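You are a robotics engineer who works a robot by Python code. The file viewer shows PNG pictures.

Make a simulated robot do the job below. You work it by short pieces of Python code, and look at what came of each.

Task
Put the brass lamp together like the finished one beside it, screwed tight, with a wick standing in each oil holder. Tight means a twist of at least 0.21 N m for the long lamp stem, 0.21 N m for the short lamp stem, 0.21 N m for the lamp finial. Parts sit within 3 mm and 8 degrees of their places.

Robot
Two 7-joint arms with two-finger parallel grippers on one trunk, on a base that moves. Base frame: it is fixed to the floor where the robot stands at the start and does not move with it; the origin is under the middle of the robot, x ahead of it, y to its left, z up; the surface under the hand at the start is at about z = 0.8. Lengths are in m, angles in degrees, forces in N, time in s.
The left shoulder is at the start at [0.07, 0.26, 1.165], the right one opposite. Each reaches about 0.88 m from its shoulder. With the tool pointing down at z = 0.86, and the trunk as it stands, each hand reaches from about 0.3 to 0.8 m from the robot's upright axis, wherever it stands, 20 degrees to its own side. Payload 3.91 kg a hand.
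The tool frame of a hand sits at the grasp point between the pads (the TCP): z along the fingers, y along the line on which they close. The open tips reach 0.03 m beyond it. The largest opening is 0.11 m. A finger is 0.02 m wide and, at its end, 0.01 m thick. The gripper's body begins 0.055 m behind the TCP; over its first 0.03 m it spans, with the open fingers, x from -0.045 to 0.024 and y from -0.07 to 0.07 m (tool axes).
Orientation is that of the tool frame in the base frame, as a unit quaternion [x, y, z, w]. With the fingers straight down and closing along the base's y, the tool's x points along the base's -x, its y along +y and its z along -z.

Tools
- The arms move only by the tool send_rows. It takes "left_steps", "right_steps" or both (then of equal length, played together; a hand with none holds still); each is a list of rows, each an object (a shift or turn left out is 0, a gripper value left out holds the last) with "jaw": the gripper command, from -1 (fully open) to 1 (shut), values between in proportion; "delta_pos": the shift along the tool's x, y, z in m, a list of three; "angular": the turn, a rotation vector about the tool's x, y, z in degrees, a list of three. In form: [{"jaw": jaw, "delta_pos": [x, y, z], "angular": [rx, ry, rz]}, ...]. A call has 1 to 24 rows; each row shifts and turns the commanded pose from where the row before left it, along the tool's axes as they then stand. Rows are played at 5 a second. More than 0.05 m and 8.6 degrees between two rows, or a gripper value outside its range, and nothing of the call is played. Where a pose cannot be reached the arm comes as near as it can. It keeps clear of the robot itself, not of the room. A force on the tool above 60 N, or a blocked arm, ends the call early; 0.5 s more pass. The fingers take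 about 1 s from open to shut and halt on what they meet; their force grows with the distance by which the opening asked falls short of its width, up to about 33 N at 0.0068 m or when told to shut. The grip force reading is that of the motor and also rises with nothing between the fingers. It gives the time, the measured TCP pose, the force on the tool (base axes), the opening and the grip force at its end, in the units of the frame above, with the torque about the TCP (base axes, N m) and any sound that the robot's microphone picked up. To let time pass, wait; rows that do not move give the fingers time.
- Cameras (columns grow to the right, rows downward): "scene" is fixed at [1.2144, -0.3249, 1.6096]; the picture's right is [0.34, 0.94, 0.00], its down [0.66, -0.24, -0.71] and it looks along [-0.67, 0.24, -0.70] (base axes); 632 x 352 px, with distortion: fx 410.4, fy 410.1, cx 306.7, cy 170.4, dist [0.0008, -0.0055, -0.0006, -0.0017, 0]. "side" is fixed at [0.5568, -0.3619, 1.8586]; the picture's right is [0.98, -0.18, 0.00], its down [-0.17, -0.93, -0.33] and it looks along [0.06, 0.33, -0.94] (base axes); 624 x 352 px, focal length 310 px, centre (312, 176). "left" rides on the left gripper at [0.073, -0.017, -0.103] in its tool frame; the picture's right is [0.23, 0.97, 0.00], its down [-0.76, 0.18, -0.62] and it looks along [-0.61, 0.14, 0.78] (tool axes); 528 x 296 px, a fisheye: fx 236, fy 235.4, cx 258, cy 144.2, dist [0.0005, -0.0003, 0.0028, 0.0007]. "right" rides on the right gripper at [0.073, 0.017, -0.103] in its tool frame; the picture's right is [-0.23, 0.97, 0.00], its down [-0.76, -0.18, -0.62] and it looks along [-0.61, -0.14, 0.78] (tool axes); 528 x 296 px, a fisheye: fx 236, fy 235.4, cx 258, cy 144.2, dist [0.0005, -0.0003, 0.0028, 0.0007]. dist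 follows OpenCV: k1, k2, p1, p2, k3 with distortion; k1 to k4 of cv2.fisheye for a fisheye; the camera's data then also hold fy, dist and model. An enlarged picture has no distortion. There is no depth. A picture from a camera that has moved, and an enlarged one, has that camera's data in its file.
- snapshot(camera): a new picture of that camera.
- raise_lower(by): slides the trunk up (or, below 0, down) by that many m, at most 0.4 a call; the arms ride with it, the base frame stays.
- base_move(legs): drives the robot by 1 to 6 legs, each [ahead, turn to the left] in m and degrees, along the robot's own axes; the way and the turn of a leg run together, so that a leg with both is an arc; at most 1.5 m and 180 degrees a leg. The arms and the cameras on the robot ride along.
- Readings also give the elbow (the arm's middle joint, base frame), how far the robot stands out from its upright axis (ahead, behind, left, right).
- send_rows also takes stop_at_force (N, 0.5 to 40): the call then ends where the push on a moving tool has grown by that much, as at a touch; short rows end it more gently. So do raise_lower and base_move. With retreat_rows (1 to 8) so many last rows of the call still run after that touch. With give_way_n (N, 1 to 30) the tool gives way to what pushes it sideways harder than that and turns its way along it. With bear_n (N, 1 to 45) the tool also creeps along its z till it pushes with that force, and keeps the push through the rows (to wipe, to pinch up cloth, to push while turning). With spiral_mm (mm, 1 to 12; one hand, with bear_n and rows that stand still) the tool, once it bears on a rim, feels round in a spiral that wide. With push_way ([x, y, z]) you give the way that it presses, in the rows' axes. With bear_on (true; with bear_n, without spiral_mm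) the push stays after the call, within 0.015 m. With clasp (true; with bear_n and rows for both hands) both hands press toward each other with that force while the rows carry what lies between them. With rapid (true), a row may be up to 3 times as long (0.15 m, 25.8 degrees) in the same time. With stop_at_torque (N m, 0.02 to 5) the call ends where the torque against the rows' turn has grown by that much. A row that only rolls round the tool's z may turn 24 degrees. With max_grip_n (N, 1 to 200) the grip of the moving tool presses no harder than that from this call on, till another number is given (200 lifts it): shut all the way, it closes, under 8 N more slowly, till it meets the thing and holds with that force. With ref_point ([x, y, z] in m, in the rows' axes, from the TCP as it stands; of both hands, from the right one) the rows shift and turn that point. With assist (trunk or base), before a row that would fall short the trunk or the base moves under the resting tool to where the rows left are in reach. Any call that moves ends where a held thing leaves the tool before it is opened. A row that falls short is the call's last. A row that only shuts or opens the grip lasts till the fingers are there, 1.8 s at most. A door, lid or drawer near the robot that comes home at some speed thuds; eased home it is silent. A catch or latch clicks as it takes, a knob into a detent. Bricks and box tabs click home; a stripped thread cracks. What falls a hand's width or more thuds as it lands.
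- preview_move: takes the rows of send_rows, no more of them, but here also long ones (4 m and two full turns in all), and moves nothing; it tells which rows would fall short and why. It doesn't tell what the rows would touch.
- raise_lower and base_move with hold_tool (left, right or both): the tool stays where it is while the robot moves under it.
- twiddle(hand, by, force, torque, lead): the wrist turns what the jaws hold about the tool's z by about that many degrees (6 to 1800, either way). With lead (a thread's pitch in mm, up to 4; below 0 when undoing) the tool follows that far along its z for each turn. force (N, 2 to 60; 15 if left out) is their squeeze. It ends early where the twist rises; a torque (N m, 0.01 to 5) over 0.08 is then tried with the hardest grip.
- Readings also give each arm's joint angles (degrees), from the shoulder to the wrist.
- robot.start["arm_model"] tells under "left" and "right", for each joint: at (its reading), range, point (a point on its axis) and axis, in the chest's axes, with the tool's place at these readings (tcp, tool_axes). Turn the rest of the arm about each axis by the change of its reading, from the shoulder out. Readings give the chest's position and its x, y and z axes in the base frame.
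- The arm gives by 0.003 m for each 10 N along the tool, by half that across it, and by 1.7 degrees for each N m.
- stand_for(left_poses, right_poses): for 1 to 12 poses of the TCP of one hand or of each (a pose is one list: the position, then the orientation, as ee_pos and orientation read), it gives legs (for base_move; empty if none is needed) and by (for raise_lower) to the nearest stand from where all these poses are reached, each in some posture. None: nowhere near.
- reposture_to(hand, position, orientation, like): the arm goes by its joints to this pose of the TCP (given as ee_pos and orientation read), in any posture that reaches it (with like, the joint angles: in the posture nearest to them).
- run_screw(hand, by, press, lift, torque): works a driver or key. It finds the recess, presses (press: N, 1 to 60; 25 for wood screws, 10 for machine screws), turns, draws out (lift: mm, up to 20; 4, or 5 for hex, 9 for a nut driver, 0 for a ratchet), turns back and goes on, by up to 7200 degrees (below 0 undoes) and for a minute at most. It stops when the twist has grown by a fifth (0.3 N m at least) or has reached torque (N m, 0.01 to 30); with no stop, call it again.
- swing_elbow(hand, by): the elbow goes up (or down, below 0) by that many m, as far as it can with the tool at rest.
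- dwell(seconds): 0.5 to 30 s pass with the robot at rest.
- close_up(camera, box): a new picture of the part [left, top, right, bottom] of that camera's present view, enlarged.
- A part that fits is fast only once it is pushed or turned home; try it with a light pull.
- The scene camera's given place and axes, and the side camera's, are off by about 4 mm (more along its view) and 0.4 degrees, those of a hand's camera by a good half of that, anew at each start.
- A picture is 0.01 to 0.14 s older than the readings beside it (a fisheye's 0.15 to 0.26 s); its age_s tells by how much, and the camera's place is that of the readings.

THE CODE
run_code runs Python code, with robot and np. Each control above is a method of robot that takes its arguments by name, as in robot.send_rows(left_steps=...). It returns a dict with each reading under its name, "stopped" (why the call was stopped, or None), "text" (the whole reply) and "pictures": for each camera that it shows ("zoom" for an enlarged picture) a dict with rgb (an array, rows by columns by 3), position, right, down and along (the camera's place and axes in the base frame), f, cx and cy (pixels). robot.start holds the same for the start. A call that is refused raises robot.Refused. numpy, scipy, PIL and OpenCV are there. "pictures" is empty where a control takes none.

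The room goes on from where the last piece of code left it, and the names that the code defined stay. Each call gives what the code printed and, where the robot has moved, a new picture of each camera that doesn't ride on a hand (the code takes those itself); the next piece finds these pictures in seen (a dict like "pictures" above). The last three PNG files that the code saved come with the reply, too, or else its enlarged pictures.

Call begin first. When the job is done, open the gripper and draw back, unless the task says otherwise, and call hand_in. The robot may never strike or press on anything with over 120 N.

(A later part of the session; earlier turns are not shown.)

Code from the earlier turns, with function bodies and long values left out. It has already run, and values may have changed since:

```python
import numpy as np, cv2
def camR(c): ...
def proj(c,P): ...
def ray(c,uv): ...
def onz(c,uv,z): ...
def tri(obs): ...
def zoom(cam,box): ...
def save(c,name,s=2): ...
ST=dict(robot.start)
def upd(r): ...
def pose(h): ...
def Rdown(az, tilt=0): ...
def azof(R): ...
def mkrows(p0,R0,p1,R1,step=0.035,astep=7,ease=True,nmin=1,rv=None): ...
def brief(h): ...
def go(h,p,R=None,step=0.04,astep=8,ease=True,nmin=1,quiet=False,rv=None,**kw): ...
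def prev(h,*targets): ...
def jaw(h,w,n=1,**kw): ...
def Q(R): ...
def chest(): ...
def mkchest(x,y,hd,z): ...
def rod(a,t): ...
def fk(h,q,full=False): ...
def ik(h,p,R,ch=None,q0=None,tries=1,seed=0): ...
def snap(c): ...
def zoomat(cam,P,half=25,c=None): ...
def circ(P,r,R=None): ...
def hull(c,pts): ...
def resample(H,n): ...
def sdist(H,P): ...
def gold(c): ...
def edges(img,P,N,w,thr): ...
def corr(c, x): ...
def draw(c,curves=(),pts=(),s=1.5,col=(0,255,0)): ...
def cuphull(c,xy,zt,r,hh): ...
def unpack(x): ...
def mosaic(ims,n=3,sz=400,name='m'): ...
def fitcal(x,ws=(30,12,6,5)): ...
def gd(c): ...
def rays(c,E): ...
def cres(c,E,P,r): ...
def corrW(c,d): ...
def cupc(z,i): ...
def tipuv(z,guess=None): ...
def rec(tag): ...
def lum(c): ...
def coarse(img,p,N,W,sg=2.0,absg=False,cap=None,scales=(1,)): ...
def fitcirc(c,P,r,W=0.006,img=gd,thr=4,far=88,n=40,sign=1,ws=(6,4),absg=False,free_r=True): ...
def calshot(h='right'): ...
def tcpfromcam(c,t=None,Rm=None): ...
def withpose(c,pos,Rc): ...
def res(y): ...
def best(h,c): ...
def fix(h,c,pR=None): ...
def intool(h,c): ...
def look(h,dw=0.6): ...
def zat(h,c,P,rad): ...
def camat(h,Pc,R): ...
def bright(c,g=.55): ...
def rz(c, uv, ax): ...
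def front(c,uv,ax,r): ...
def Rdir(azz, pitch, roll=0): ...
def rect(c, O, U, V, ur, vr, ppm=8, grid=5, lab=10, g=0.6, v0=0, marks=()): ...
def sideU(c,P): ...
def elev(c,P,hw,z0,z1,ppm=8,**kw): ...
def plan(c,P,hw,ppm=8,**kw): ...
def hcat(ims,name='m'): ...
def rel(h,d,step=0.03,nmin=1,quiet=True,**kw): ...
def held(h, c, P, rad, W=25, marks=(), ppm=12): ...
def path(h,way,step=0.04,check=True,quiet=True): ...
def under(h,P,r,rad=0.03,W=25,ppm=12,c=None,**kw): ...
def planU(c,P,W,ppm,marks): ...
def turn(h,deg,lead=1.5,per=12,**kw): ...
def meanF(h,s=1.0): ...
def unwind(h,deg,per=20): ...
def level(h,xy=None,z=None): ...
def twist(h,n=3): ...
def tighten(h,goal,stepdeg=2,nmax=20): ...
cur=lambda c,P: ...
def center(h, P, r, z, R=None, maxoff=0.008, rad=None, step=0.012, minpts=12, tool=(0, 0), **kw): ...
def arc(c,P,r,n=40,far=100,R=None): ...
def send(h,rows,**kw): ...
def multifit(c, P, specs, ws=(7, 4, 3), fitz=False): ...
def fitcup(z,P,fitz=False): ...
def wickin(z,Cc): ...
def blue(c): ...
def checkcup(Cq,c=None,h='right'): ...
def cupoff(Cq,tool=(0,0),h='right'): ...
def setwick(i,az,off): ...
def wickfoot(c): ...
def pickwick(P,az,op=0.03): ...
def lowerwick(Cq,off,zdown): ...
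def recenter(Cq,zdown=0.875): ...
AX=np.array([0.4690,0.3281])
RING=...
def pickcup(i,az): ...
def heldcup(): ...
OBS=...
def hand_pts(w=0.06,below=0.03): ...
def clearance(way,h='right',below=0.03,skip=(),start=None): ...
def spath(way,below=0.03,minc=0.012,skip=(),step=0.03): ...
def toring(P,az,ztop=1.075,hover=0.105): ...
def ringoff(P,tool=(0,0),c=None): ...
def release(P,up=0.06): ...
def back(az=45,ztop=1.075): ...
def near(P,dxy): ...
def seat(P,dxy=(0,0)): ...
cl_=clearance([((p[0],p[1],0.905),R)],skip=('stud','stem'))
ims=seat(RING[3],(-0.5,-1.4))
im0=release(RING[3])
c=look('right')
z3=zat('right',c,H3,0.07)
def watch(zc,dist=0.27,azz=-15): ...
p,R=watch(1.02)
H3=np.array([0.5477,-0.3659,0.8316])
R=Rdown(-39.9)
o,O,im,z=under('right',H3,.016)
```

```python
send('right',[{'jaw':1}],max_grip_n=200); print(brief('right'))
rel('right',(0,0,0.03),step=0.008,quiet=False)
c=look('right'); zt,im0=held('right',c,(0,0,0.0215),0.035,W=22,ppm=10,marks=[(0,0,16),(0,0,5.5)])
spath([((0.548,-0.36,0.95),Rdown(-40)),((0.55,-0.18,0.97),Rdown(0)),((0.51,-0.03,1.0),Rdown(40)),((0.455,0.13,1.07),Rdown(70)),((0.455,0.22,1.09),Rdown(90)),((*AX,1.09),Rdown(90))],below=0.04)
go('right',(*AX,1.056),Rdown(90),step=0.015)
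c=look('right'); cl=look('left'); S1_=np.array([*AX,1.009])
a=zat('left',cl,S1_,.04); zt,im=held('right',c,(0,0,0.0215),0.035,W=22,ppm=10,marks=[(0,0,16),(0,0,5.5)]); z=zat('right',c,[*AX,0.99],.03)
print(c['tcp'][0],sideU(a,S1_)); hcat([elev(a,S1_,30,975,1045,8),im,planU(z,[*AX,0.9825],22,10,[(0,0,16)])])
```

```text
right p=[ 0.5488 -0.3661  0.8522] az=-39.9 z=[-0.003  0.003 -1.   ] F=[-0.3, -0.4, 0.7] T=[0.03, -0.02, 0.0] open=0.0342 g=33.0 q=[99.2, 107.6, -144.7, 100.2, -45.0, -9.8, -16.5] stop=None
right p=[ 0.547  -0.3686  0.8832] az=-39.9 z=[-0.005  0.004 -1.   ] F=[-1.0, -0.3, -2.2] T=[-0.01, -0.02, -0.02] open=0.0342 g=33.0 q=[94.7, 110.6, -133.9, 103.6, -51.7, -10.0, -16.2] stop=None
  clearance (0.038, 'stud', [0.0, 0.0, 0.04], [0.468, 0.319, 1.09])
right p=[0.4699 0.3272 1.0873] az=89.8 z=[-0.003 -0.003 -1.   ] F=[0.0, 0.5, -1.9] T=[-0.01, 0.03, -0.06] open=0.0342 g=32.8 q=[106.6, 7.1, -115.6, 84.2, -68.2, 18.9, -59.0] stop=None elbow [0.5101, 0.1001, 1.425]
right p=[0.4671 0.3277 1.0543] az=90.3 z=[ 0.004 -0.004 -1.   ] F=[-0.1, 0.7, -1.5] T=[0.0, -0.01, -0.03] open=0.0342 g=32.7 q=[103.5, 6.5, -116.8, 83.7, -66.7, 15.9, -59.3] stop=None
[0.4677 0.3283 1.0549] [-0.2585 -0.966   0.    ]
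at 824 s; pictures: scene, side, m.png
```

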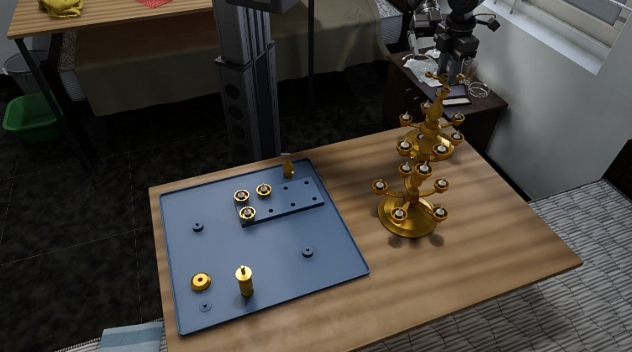

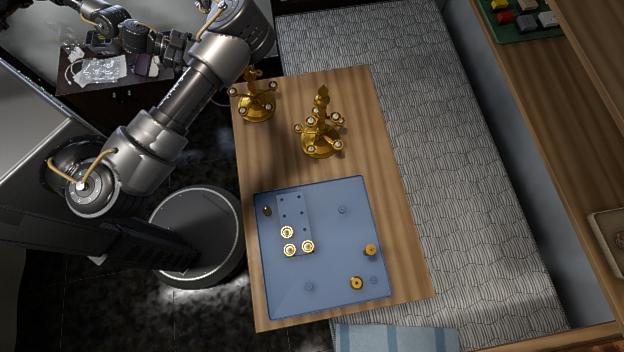

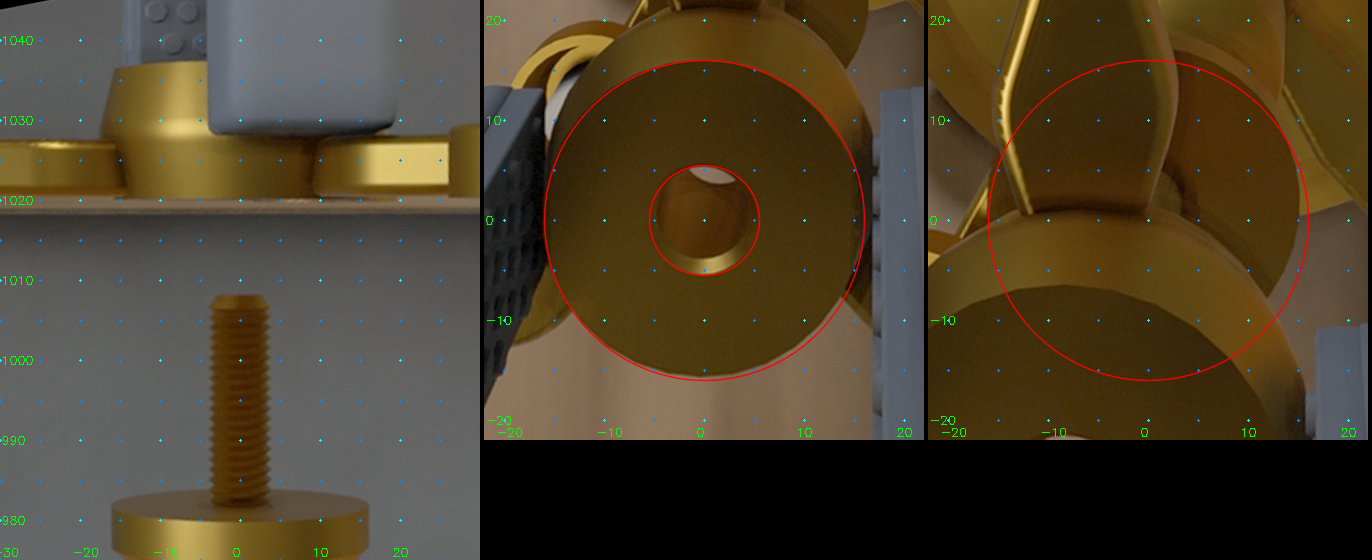

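```python
rel('right',(0.0004,0,-0.008),step=0.004)
r=rel('right',(0,0,-0.036),step=0.0016,ease=False,stop_at_force=4,quiet=False)
cl=look('left'); print(brief('right')); a=zat('left',cl,S1_-[0,0,.01],.045); hcat([elev(a,S1_,40,965,1030,8)])
```

```text
right p=[0.4683 0.3281 1.0174] az=90.3 z=[ 0.004 -0.004 -1.   ] F=[0.5, 0.5, -2.3] T=[0.04, 0.0, 0.03] open=0.0342 g=32.7 q=[99.5, 5.9, -118.3, 81.8, -64.6, 13.1, -60.1] stop=stopped in row 21 (right hand): the force on the tool changed by as much as was asked; the commanded pose now lies on the row's line, as far along as the tool got
right p=[0.4682 0.3281 1.0174] az=90.3 z=[ 0.004 -0.004 -1.   ] F=[-0.6, -0.1, -2.1] T=[0.02, -0.01, 0.0] open=0.0342 g=32.7 q=[99.5, 5.9, -118.3, 81.7, -64.6, 13.1, -60.1] stop=None
at 831 s; pictures: scene, side, m.png
```

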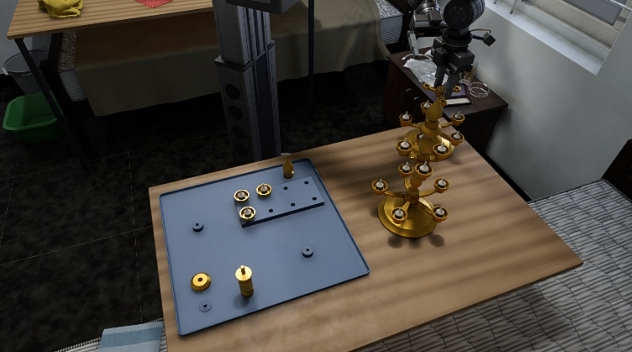

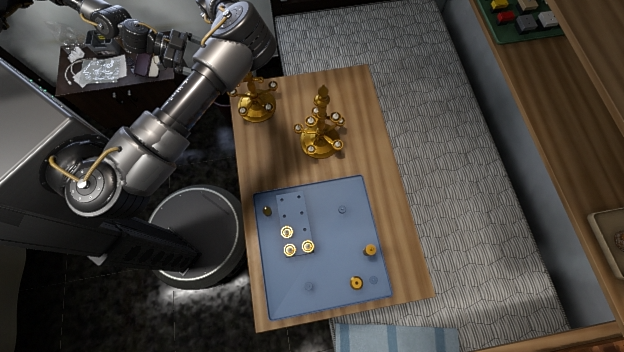

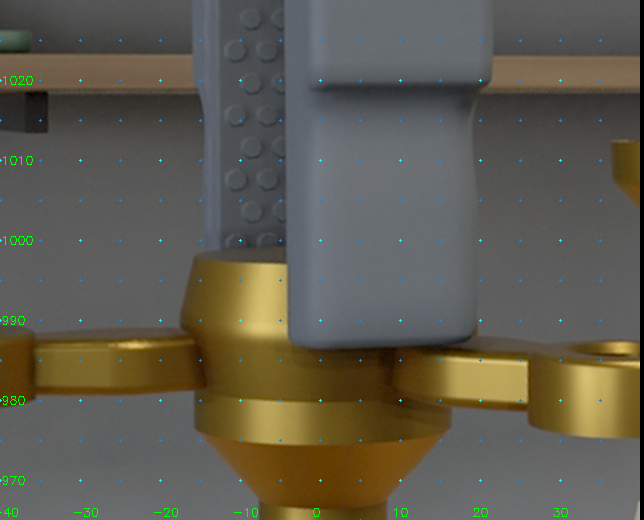

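```python
jaw('right',0.048); rel('right',(0,0,0.075),step=0.015)
UP={k:np.array([*(AX+0.0458*np.array([np.cos(np.radians(a)),np.sin(np.radians(a))])),0.9880]) for k,a in enumerate((90,210,330))}
c=look('right'); z=zat('right',c,[*AX,0.99],.07); imt=plan(z,[*AX,.988],62,4,grid=10,lab=20,marks=[((P[0]-AX[0])*1e3,(P[1]-AX[1])*1e3,10) for P in UP.values()])
OBS['tier3']=(AX,0.057,0.975,0.997)
back(az=45,ztop=1.10)
Pt,im1=pickcup(1,45); toring(UP[0],90,ztop=1.11)
z,O,im=ringoff(UP[0],Pt[:2]); hcat([imt,im])
```

```text
clearance (0.052, 'stud', [0.0, 0.0, 0.03], [0.468, 0.328, 1.094])
right p=[ 0.5101 -0.0301  0.9903] az=45.4 z=[-0.002 -0.001 -1.   ] F=[0.4, -0.4, -0.9] T=[0.01, -0.02, -0.02] open=0.0483 g=0.1 q=[98.2, 61.1, -123.4, 132.9, -67.4, -14.4, -23.7] stop=None elbow [0.6013, -0.2284, 1.3499]
right p=[ 0.5083 -0.1864  0.8954] az=44.9 z=[-0.002 -0.001 -1.   ] F=[-0.5, 0.0, -1.1] T=[0.01, -0.01, -0.03] open=0.0504 g=0.0 q=[80.1, 86.2, -125.4, 125.6, -50.9, -24.9, -60.5] stop=None elbow [0.5251, -0.3793, 1.3016]
  cup off [-1.5 -0.5] 80 z 0.8952
  cup off [-0.7 -0.8] 79 z 0.8725
  cup off [0.6 1.5] 76 z 0.8543
  cup off [-0.3 -0.2] 69 z 0.854
  grip 0.0364 17.7 [0.7, -0.3, 1.4]
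  cup in tool [-0.9 -0.2 18.4] 114 wick [-0.6 -0.6] [-0.9, -0.9, -0.9]
  clearance (0.044, 'tier3', [0.0, 0.0, 0.052], [0.469, 0.374, 1.093])
right p=[0.4687 0.376  1.0916] az=90.2 z=[ 0.008  0.006 -1.   ] F=[0.6, 0.3, 0.1] T=[0.0, 0.01, 0.0] open=0.0364 g=17.4 q=[109.0, -1.6, -123.2, 72.2, -62.9, 27.6, -61.3] stop=None elbow [0.4671, 0.1368, 1.4284]
at 864 s; pictures: scene, side, m.png
```

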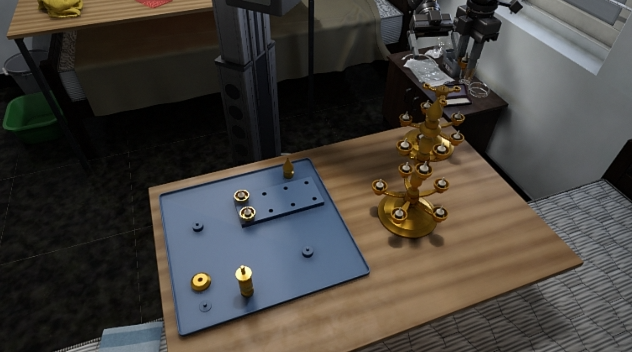

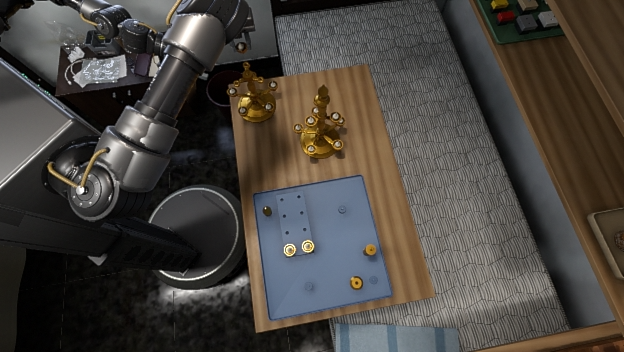

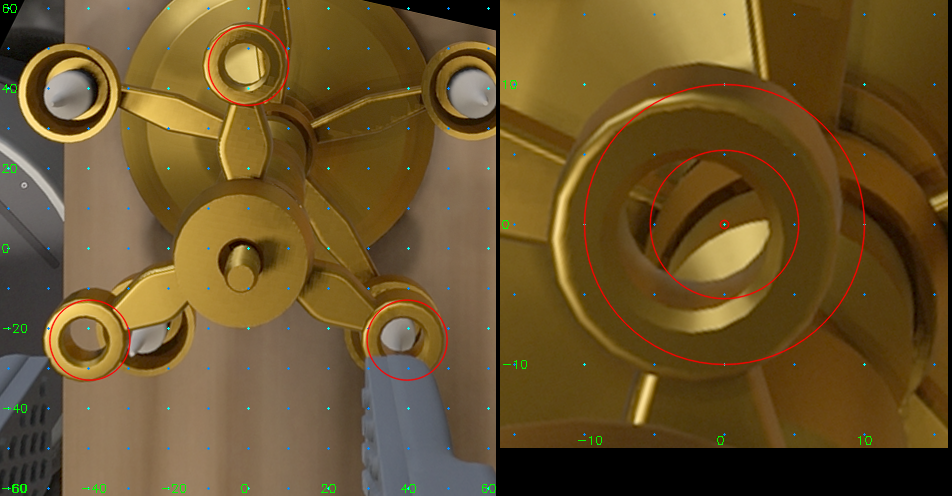

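```python
near(UP[0],(-2.0,-1.0))
```

```text
right p=[0.4666 0.3734 1.0469] az=90.0 z=[ 0.008  0.006 -1.   ] F=[0.0, 0.3, -0.6] T=[0.01, 0.02, -0.05] open=0.0364 g=17.4 q=[104.4, -1.7, -124.2, 72.0, -60.6, 23.4, -60.7] stop=None
[-0.0019 -0.0004 -0.    ]
left u [-0.0916 -0.9958  0.    ]
at 866 s; pictures: scene, side, m.png
```

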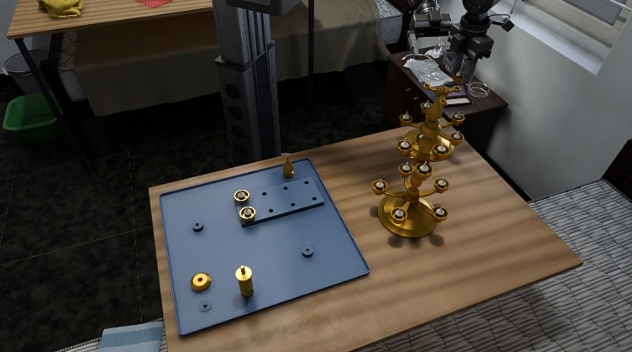

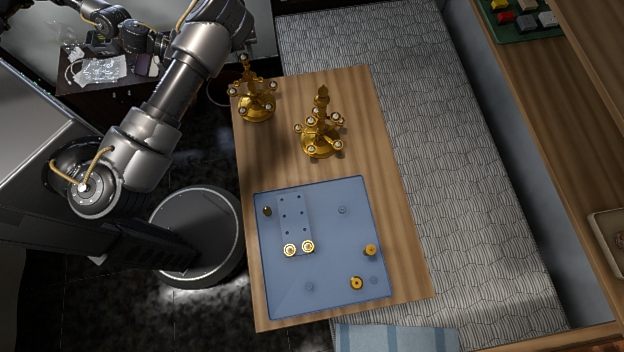

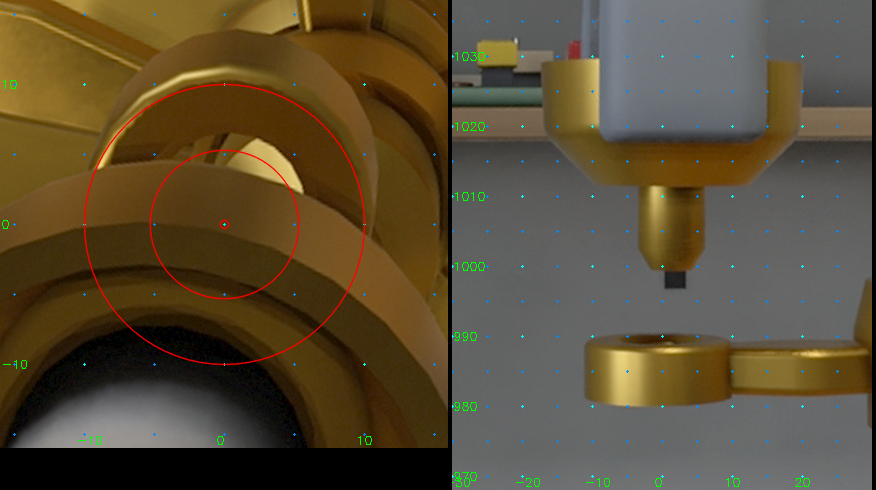

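```python
def seat(P,dxy=(0,0),d0=0.004,F=4):
    rel('right',(dxy[0]*1e-3,dxy[1]*1e-3,-d0))
    r=rel('right',(0,0,-0.021),step=0.001,ease=False,stop_at_force=F,quiet=False)
    cl=look('left'); a=zat('left',cl,P+[0,0,.015],.055); h=pose('right')[0][2]-Pt[2]-0.018-P[2]; print('  height over seat',round(h*1e3,1),ST['right_contact_force'])
    im=elev(a,P,45,P[2]*1e3-20,P[2]*1e3+50,7)
    if h>0.003 or not r['stopped']: hcat([im]); raise RuntimeError('not seated')
    return im
ims=seat(UP[0],(0.3,1.7),0.006,2.5); hcat([ims])
```

```text
right p=[0.4676 0.3766 1.0254] az=90.2 z=[ 0.007  0.007 -1.   ] F=[-0.6, 0.1, 1.2] T=[-0.01, 0.04, 0.04] open=0.0364 g=17.6 q=[101.9, -2.6, -125.3, 69.7, -59.5, 22.6, -61.4] stop=stopped in row 19 (right hand): the force on the tool changed by as much as was asked; the commanded pose now lies on the row's line, as far along as the tool got
  height over seat 1.0 [0.2, -0.2, 0.3]
at 872 s; pictures: scene, side, m.png
```

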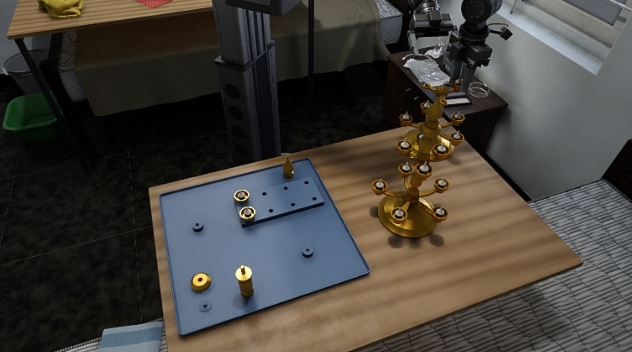

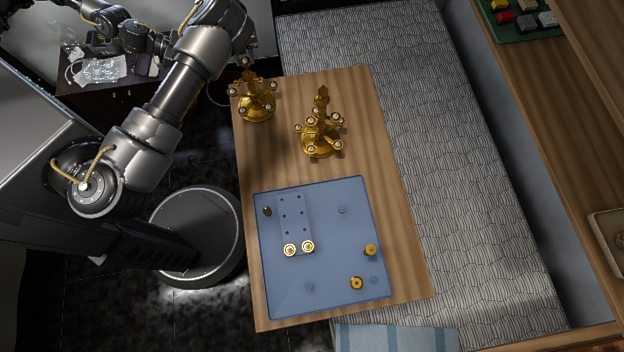

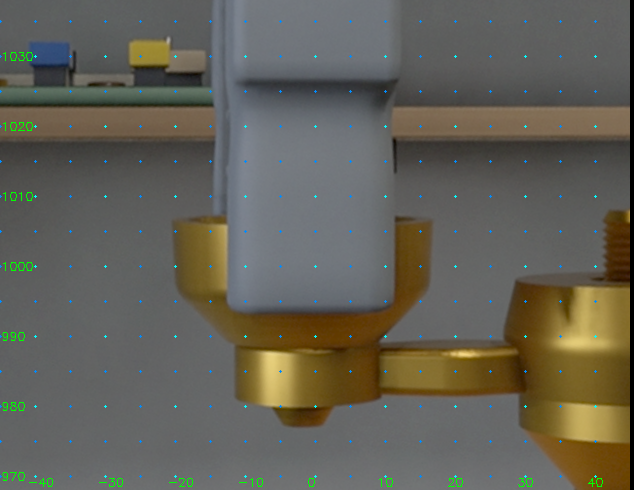

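```python
im0=release(UP[0]); OBS['up0']=(UP[0][:2],0.019,0.99,1.029)
back(az=45,ztop=1.11)
Pt,im1=pickcup(4,45); toring(UP[1],30,ztop=1.11)
z,O,im=ringoff(UP[1],Pt[:2]); hcat([im0,im])
```

```text
seated cup [-1.  1.] 85 wick (array([-0.5, -0.4]), np.int64(36))
  clearance (0.025, 'up0', [0.0, 0.0, 0.03], [0.468, 0.377, 1.084])
right p=[ 0.5094 -0.0284  0.9899] az=44.9 z=[ 0.002 -0.004 -1.   ] F=[1.5, 0.9, -1.2] T=[0.0, -0.02, 0.0] open=0.0505 g=0.0 q=[99.5, 60.4, -124.4, 133.4, -67.4, -14.0, -22.3] stop=None elbow [0.5993, -0.2236, 1.3493]
right p=[ 0.5675 -0.2437  0.8964] az=44.9 z=[-0.001  0.002 -1.   ] F=[0.7, 0.1, 0.0] T=[0.0, 0.05, -0.03] open=0.0505 g=0.1 q=[88.9, 93.1, -130.6, 112.4, -50.5, -14.6, -77.0] stop=None elbow [0.4939, -0.4098, 1.3141]
  cup off [-0.1 -0.5] 79 z 0.8962
  cup off [0.8 0.4] 71 z 0.8724
  cup off [-0.7  0.6] 58 z 0.8565
  cup off [0.4 0.1] 78 z 0.8565
  grip 0.0363 17.5 [-0.2, 0.4, -0.3]
  cup in tool [-0.2 -0.2 20.8] 110 wick [ 0.2 -0.2] [0.3, 0.3, -0.6]
  clearance (0.044, 'tier3', [0.0, 0.0, 0.052], [0.429, 0.305, 1.093])
right p=[0.429  0.3059 1.0937] az=29.5 z=[-0.001  0.004 -1.   ] F=[0.7, 0.0, -1.0] T=[-0.03, 0.0, -0.01] open=0.0363 g=18.3 q=[106.7, 8.7, -111.9, 95.4, -69.1, 14.5, 10.4] stop=None elbow [0.5172, 0.0917, 1.4307]
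at 907 s; pictures: scene, side, m.png
```

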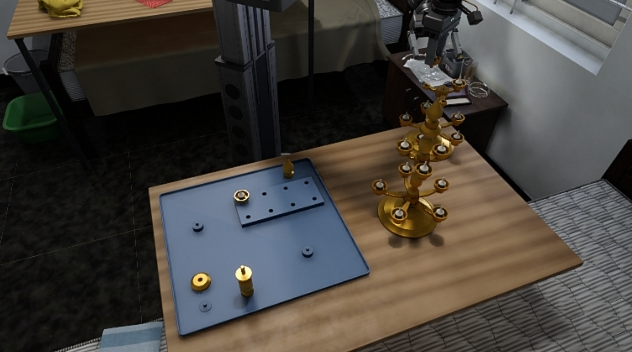

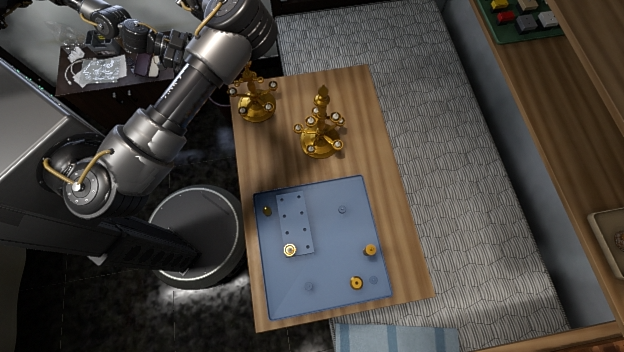

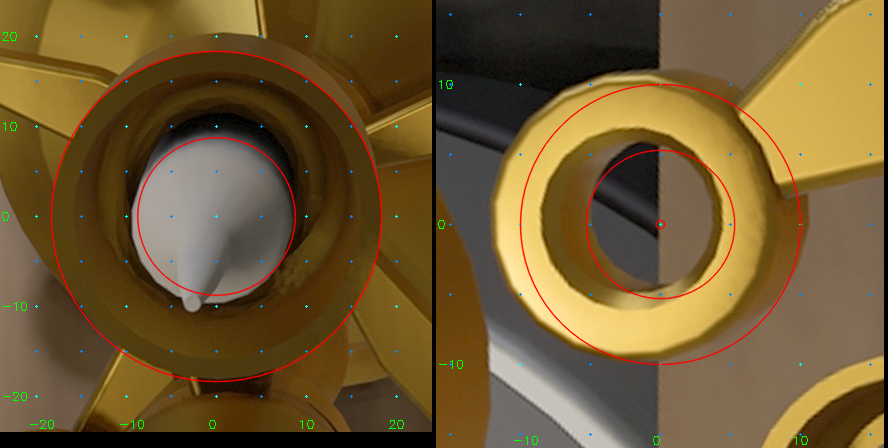

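```python
near(UP[1],(-2.0,0.5))
```

```text
right p=[0.428  0.3053 1.0471] az=29.5 z=[-0.001  0.004 -1.   ] F=[-0.2, 0.2, -0.8] T=[-0.01, -0.01, -0.01] open=0.0363 g=17.6 q=[101.6, 8.0, -113.9, 93.9, -66.9, 9.9, 9.7] stop=None
[-0.0012  0.0014  0.    ]
left u [-0.3893 -0.9211  0.    ]
at 909 s; pictures: scene, side, m.png
```

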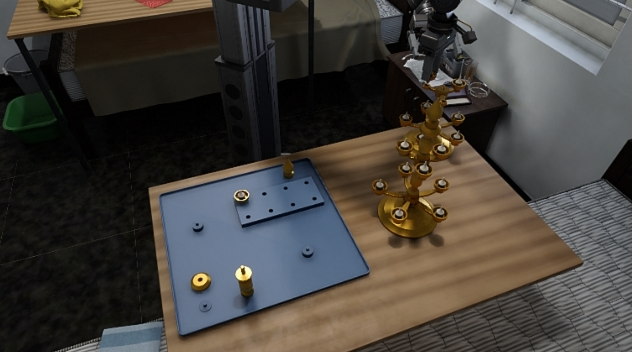

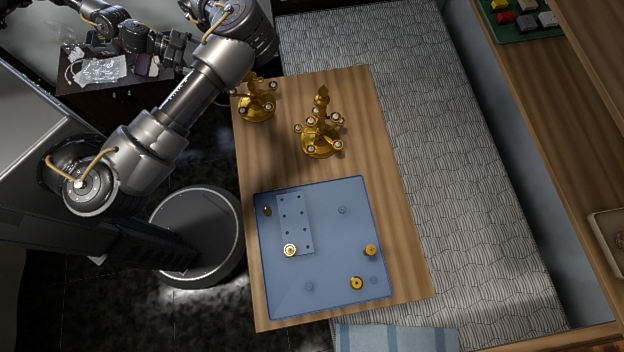

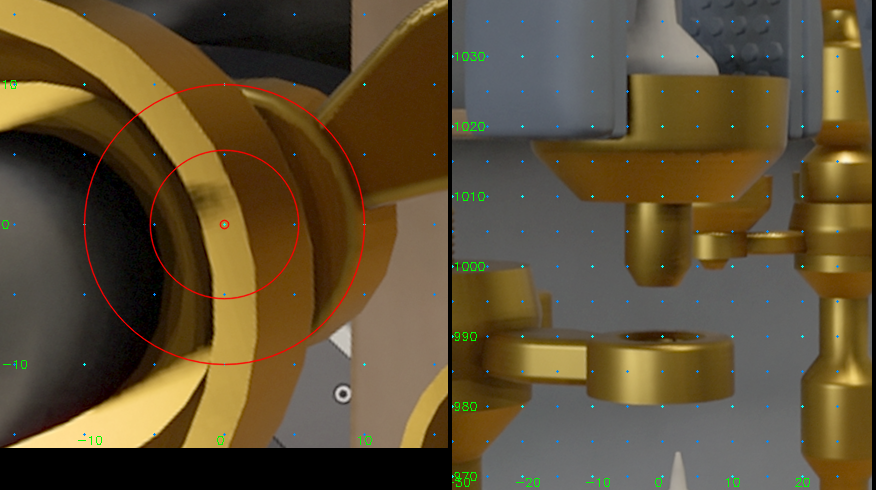

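```python
ims=seat(UP[1],(-0.6,-0.3),0.004,2.5); im0=release(UP[1]); OBS['up1']=(UP[1][:2],0.019,0.99,1.029)
back(az=0,ztop=1.11)
Pt,im1=pickcup(0,0); toring(UP[2],-30,ztop=1.11)
z,O,im=ringoff(UP[2],Pt[:2]); hcat([ims,im0,im])
```

```text
right p=[0.4273 0.3064 1.0265] az=29.5 z=[-0.001  0.004 -1.   ] F=[0.2, -0.3, 1.9] T=[0.0, 0.02, -0.02] open=0.0363 g=18.1 q=[99.5, 7.6, -114.7, 92.9, -66.0, 8.1, 9.2] stop=stopped in row 18 (right hand): the force on the tool changed by as much as was asked; the commanded pose now lies on the row's line, as far along as the tool got
  height over seat -0.3 [-0.1, 0.2, 1.2]
  seated cup [-0.4  0.3] 29 wick (array([-2.4,  1.1]), np.int64(34))
  clearance (0.028, 'up1', [0.0, 0.0, 0.03], [0.428, 0.307, 1.087])
right p=[ 0.5076 -0.0286  0.99  ] az=0.5 z=[ 0.    -0.002 -1.   ] F=[0.0, -1.0, 0.5] T=[0.03, 0.05, -0.02] open=0.0505 g=0.0 q=[97.9, 60.1, -124.1, 132.9, -66.8, -15.1, 21.8] stop=None elbow [0.6026, -0.2186, 1.3504]
right p=[ 0.5071 -0.244   0.8936] az=0.0 z=[-0.004 -0.004 -1.   ] F=[0.3, 0.4, 0.0] T=[0.04, 0.02, 0.03] open=0.0505 g=0.1 q=[90.3, 95.3, -138.3, 121.8, -46.9, -23.1, -28.9] stop=None elbow [0.4831, -0.4219, 1.3158]
  cup off [ 0.  -0.5] 80 z 0.8934
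  cup off [ 0.7 -1.1] 80 z 0.8726
  cup off [-0.6  0.3] 78 z 0.8562
  grip 0.0363 17.9 [-1.1, 0.3, 0.8]
  cup in tool [-0.2 -0.1 20.2] 120 wick [0.4 0.8] [0.1, 0.6, -1.8]
  clearance (0.044, 'tier3', [0.0, 0.0, 0.052], [0.509, 0.305, 1.093])
right p=[0.5098 0.3065 1.0947] az=-30.0 z=[-0.001 -0.002 -1.   ] F=[-0.9, 0.3, -0.5] T=[-0.04, 0.0, -0.02] open=0.0363 g=17.2 q=[106.9, 11.8, -116.7, 83.6, -68.9, 19.0, 55.2] stop=None elbow [0.529, 0.0772, 1.4246]
at 945 s; pictures: scene, side, m.png
```

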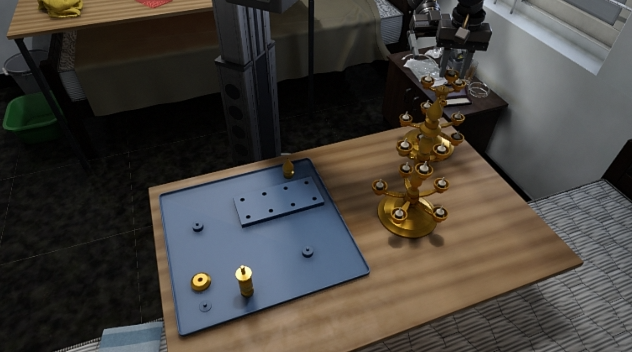

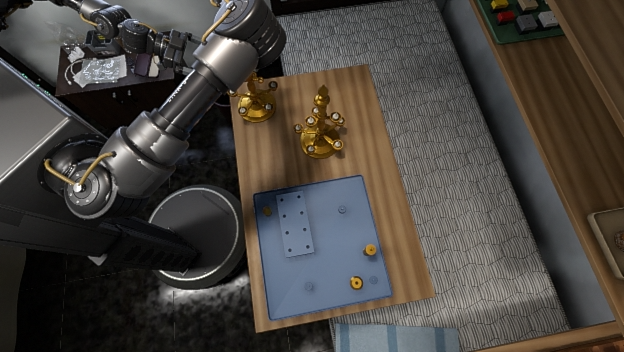

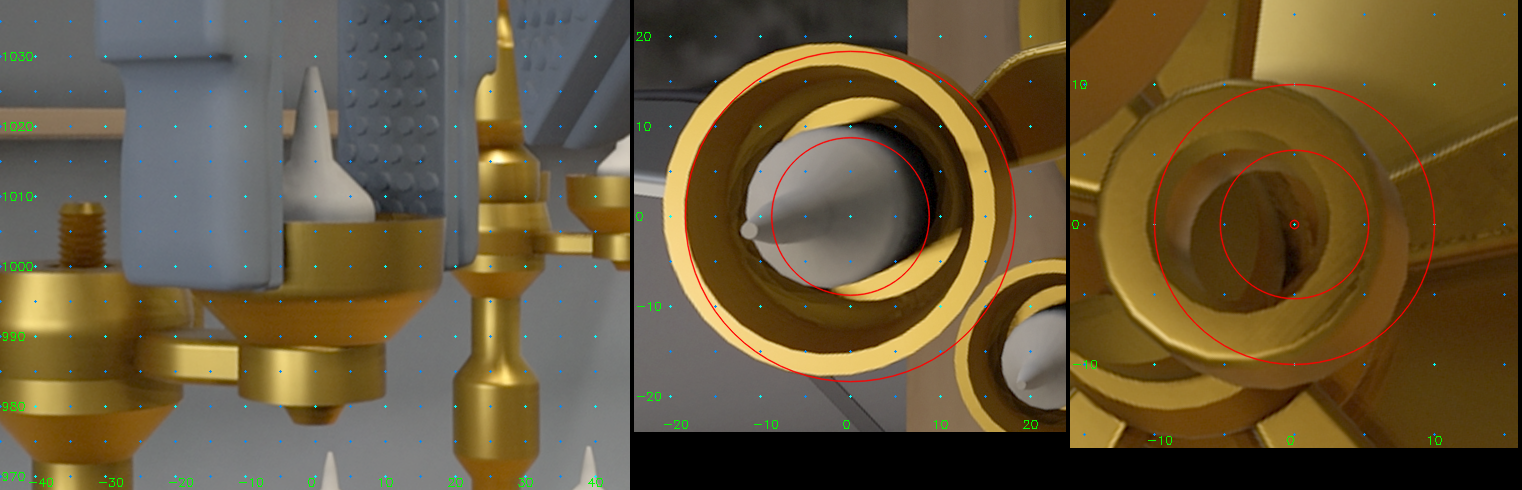

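```python
near(UP[2],(-3.6,0.2))
```

```text
right p=[0.5067 0.3057 1.0434] az=-30.0 z=[-0.001 -0.002 -1.   ] F=[-0.4, 0.4, -0.1] T=[-0.03, -0.03, 0.0] open=0.0363 g=17.5 q=[101.7, 11.5, -117.6, 83.0, -66.4, 14.4, 55.5] stop=None
[-0.0027  0.0007 -0.    ]
left u [-0.2945 -0.9557  0.    ]
at 947 s; pictures: scene, side, m.png
```

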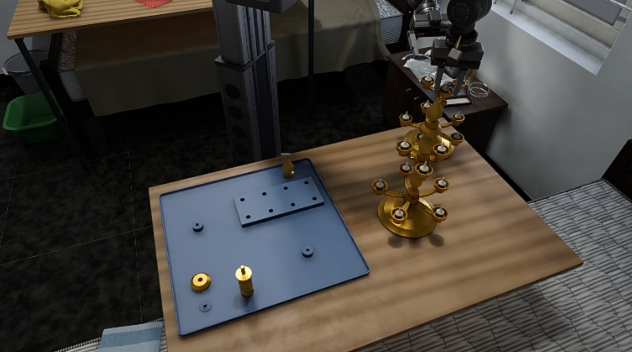

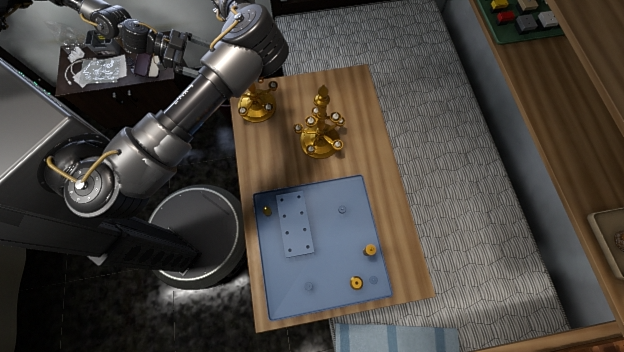

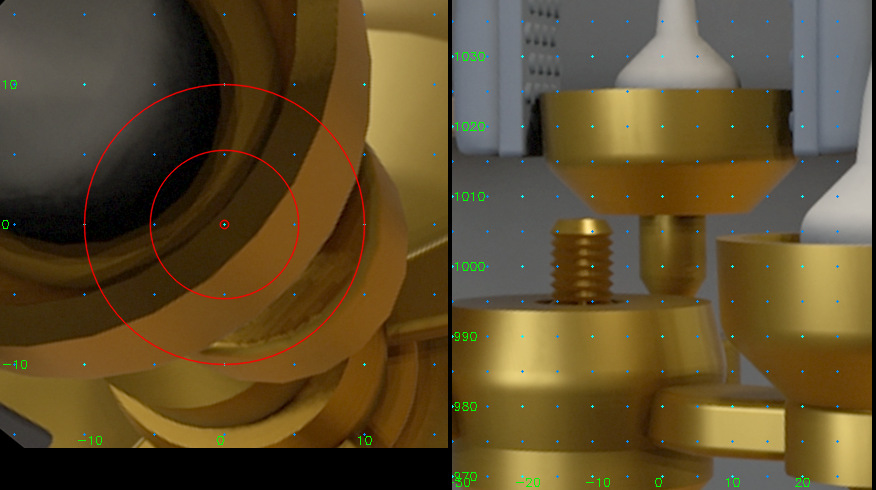

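```python
ims=seat(UP[2],(0.2,0.6),0.003,2.5); im0=release(UP[2]); OBS['up2']=(UP[2][:2],0.019,0.99,1.029)
back(az=-30,ztop=1.11)
SS=np.array([0.7573,-0.2948,0.878])
spath([((0.62,-0.17,0.99),Rdown(-50)),((*SS[:2],0.97),Rdown(-70))])
go('right',(*SS[:2],0.925),Rdown(-70),step=0.02,quiet=True)
_,im=center('right',SS,.016,0.905,Rdown(-70))
_,im=center('right',SS,.016,0.890)
o,O,im,z=under('right',SS,.016); hcat([ims,im0,im])
```

```text
right p=[0.507  0.3059 1.0263] az=-30.0 z=[-0.001 -0.002 -1.   ] F=[-0.4, -0.8, 0.9] T=[-0.04, 0.01, -0.03] open=0.0363 g=17.2 q=[99.9, 11.2, -118.0, 82.0, -65.5, 13.2, 55.1] stop=stopped in row 16 (right hand): the force on the tool changed by as much as was asked; the commanded pose now lies on the row's line, as far along as the tool got
  height over seat 0.1 [0.1, 0.1, -0.1]
  seated cup [ 0.6 -0.1] 39 wick (array([-2.5, -0.2]), np.int64(38))
  clearance (0.027, 'up2', [0.0, 0.0, 0.03], [0.507, 0.305, 1.086])
right p=[ 0.5084 -0.0299  0.9904] az=-30.0 z=[-0.002 -0.006 -1.   ] F=[-1.0, -0.4, 0.1] T=[0.0, 0.0, 0.0] open=0.0504 g=0.2 q=[98.6, 60.6, -123.4, 133.4, -68.1, -14.1, 52.7] stop=None elbow [0.6005, -0.2221, 1.3482]
  clearance (0.034, 'short', [0.0, 0.0, 0.03], [0.757, -0.295, 0.97])
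right p=[ 0.7581 -0.2938  0.9709] az=-69.9 z=[-0.002  0.004 -1.   ] F=[-0.6, -0.2, -0.4] T=[-0.02, -0.01, -0.02] open=0.0504 g=0.0 q=[92.7, 82.3, -118.1, 67.5, -66.5, 10.0, 10.9] stop=None elbow [0.5432, -0.3513, 1.3239]
fit [ 0.7576 -0.2944  0.878 ] 16.18 34 offset mm [1.5 1.3 0. ] tcp [ 0.7559 -0.2953  0.9237] [ 0.005 -0.008 -1.   ]
fit [ 0.757  -0.2948  0.878 ] 16.15 32 offset mm [ 0.  -0.9  0. ] tcp [ 0.757  -0.294   0.9057] [-0.002  0.004 -1.   ]
fit [ 0.7578 -0.294   0.878 ] 16.33 33 offset mm [-0.2  0.8  0. ] tcp [ 0.758  -0.2949  0.8896] [-0.002  0.004 -1.   ]
at 970 s; pictures: scene, side, m.png
```

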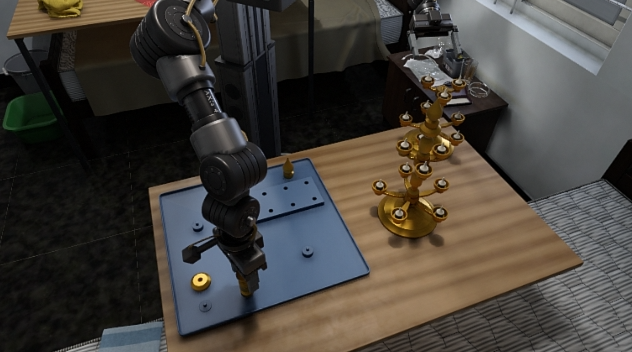

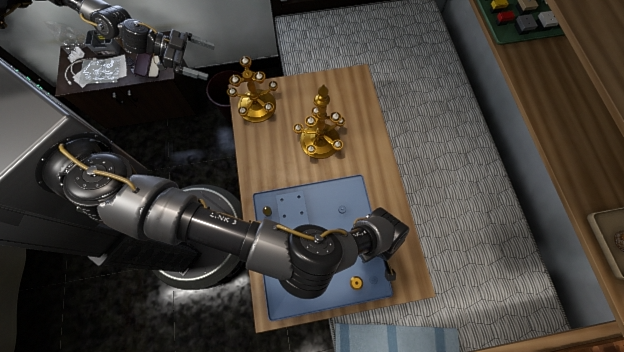

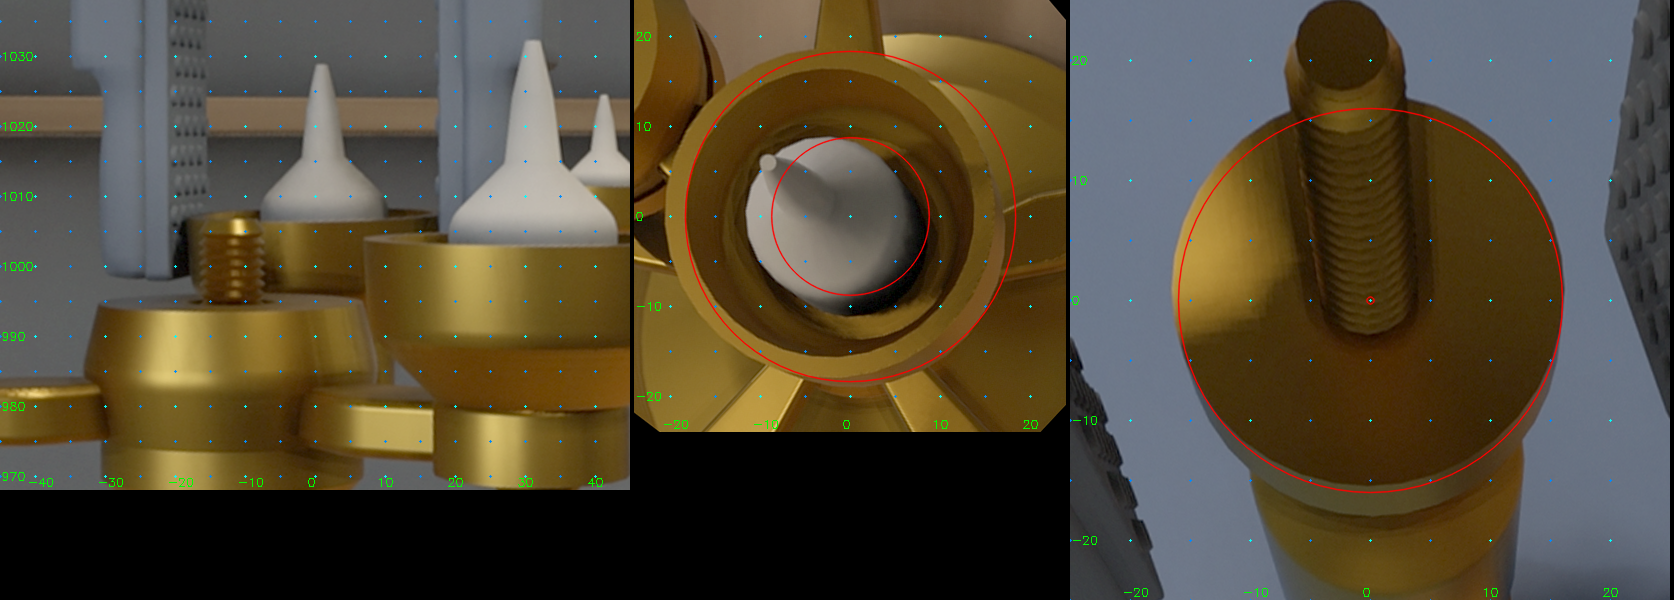

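```python
jaw('right',0.038); send('right',[{'jaw':1}],max_grip_n=200); print(brief('right'))
rel('right',(0,0,0.03),step=0.008,quiet=False); del OBS['short']
c=look('right'); zt,im2=held('right',c,(0,0,0.0095),0.035,W=22,ppm=10,marks=[(0,0,16),(0,0,.3)]); zt2,im3=held('right',c,(0,0,0.072),0.035,W=22,ppm=10,marks=[(0,0,14),(0,0,.3)])
spath([((*SS[:2],0.97),Rdown(-70)),((0.62,-0.17,0.99),Rdown(-30)),((0.51,-0.03,1.02),Rdown(20)),((0.455,0.13,1.11),Rdown(60)),((0.455,0.22,1.15),Rdown(75)),((*AX,1.15),Rdown(75))],below=0.088)
go('right',(0.4682,0.3283,1.125),Rdown(75),step=0.012)
c=look('right'); cl=look('left'); a=zat('left',cl,S1_+[0,0,.01],.045); print(c['tcp'][0])
hcat([im2,im3,elev(a,S1_,30,985,1060,8)])
```

```text
right p=[ 0.7574 -0.2943  0.8897] az=-70.6 z=[-0.002  0.004 -1.   ] F=[-0.2, -0.6, -0.6] T=[-0.02, 0.02, 0.0] open=0.031 g=33.4 q=[76.2, 76.0, -119.9, 61.2, -49.2, 16.4, 16.5] stop=None
right p=[ 0.7586 -0.2949  0.9188] az=-70.5 z=[-0.005  0.003 -1.   ] F=[-0.1, -0.1, -4.1] T=[0.05, -0.03, 0.0] open=0.031 g=33.5 q=[81.7, 78.8, -118.3, 64.0, -55.8, 13.8, 14.1] stop=None
  clearance (0.037, 'up1', [0.0, 0.0, 0.088], [0.465, 0.297, 1.15])
right p=[0.4703 0.3286 1.1479] az=75.3 z=[ 0.004 -0.005 -1.   ] F=[0.1, 0.4, -3.5] T=[-0.02, 0.0, 0.01] open=0.031 g=33.1 q=[113.0, 6.8, -114.9, 84.1, -70.8, 24.8, -45.0] stop=None elbow [0.4968, 0.0938, 1.4654]
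right p=[0.4664 0.3284 1.1258] az=75.1 z=[-0.003 -0.002 -1.   ] F=[0.0, 0.5, -2.2] T=[-0.02, 0.02, 0.0] open=0.031 g=33.1 q=[110.5, 7.2, -115.1, 84.9, -69.3, 22.5, -44.1] stop=None
[0.4684 0.3281 1.1258]
at 987 s; pictures: scene, side, m.png
```

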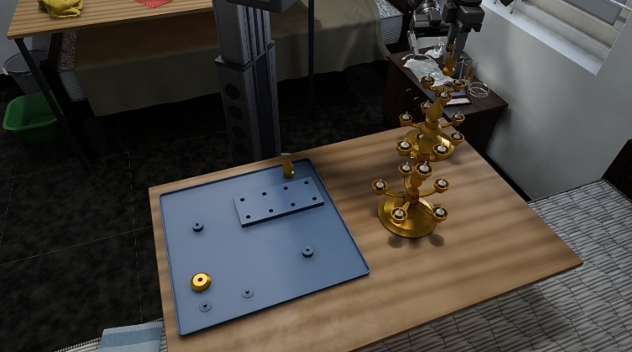

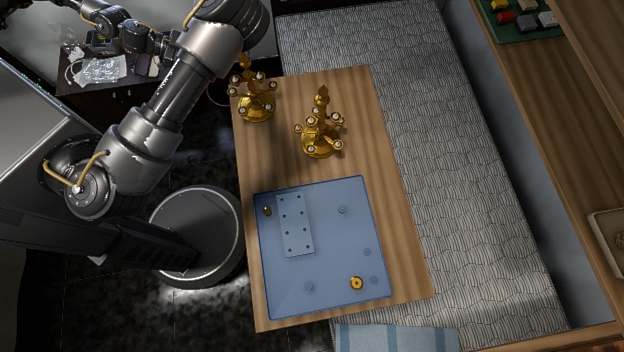

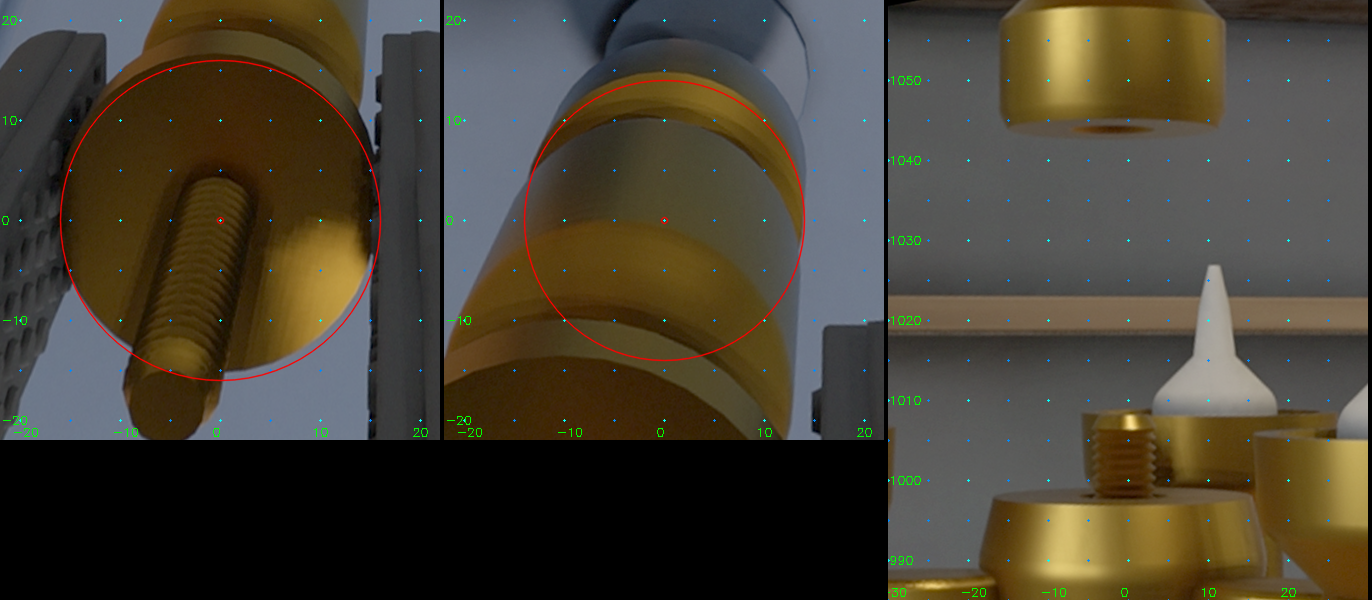

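```python
rel('right',(-0.0004,-0.0014,-0.029),step=0.008,quiet=False)
c=look('right'); cl=look('left'); a=zat('left',cl,S1_,.035); p,R=c['tcp']; print(p,R[:,2])
z=zat('right',c,S1_,.035); A=p[:2]
hcat([elev(a,S1_,25,985,1040,10),planU(z,[*A,p[2]-0.072],22,11,[(0,0,14)]),planU(z,[*A,0.9965],22,11,[(0,0,16)])])
```

```text
right p=[0.4671 0.3266 1.0961] az=75.1 z=[-0.004 -0.001 -1.   ] F=[0.2, -0.1, -4.0] T=[0.01, 0.02, 0.01] open=0.031 g=32.7 q=[107.5, 7.2, -115.9, 85.1, -67.8, 19.5, -43.7] stop=None
[0.4675 0.3267 1.096 ] [-0.0034 -0.0012 -1.    ]
at 990 s; pictures: scene, side, m.png
```

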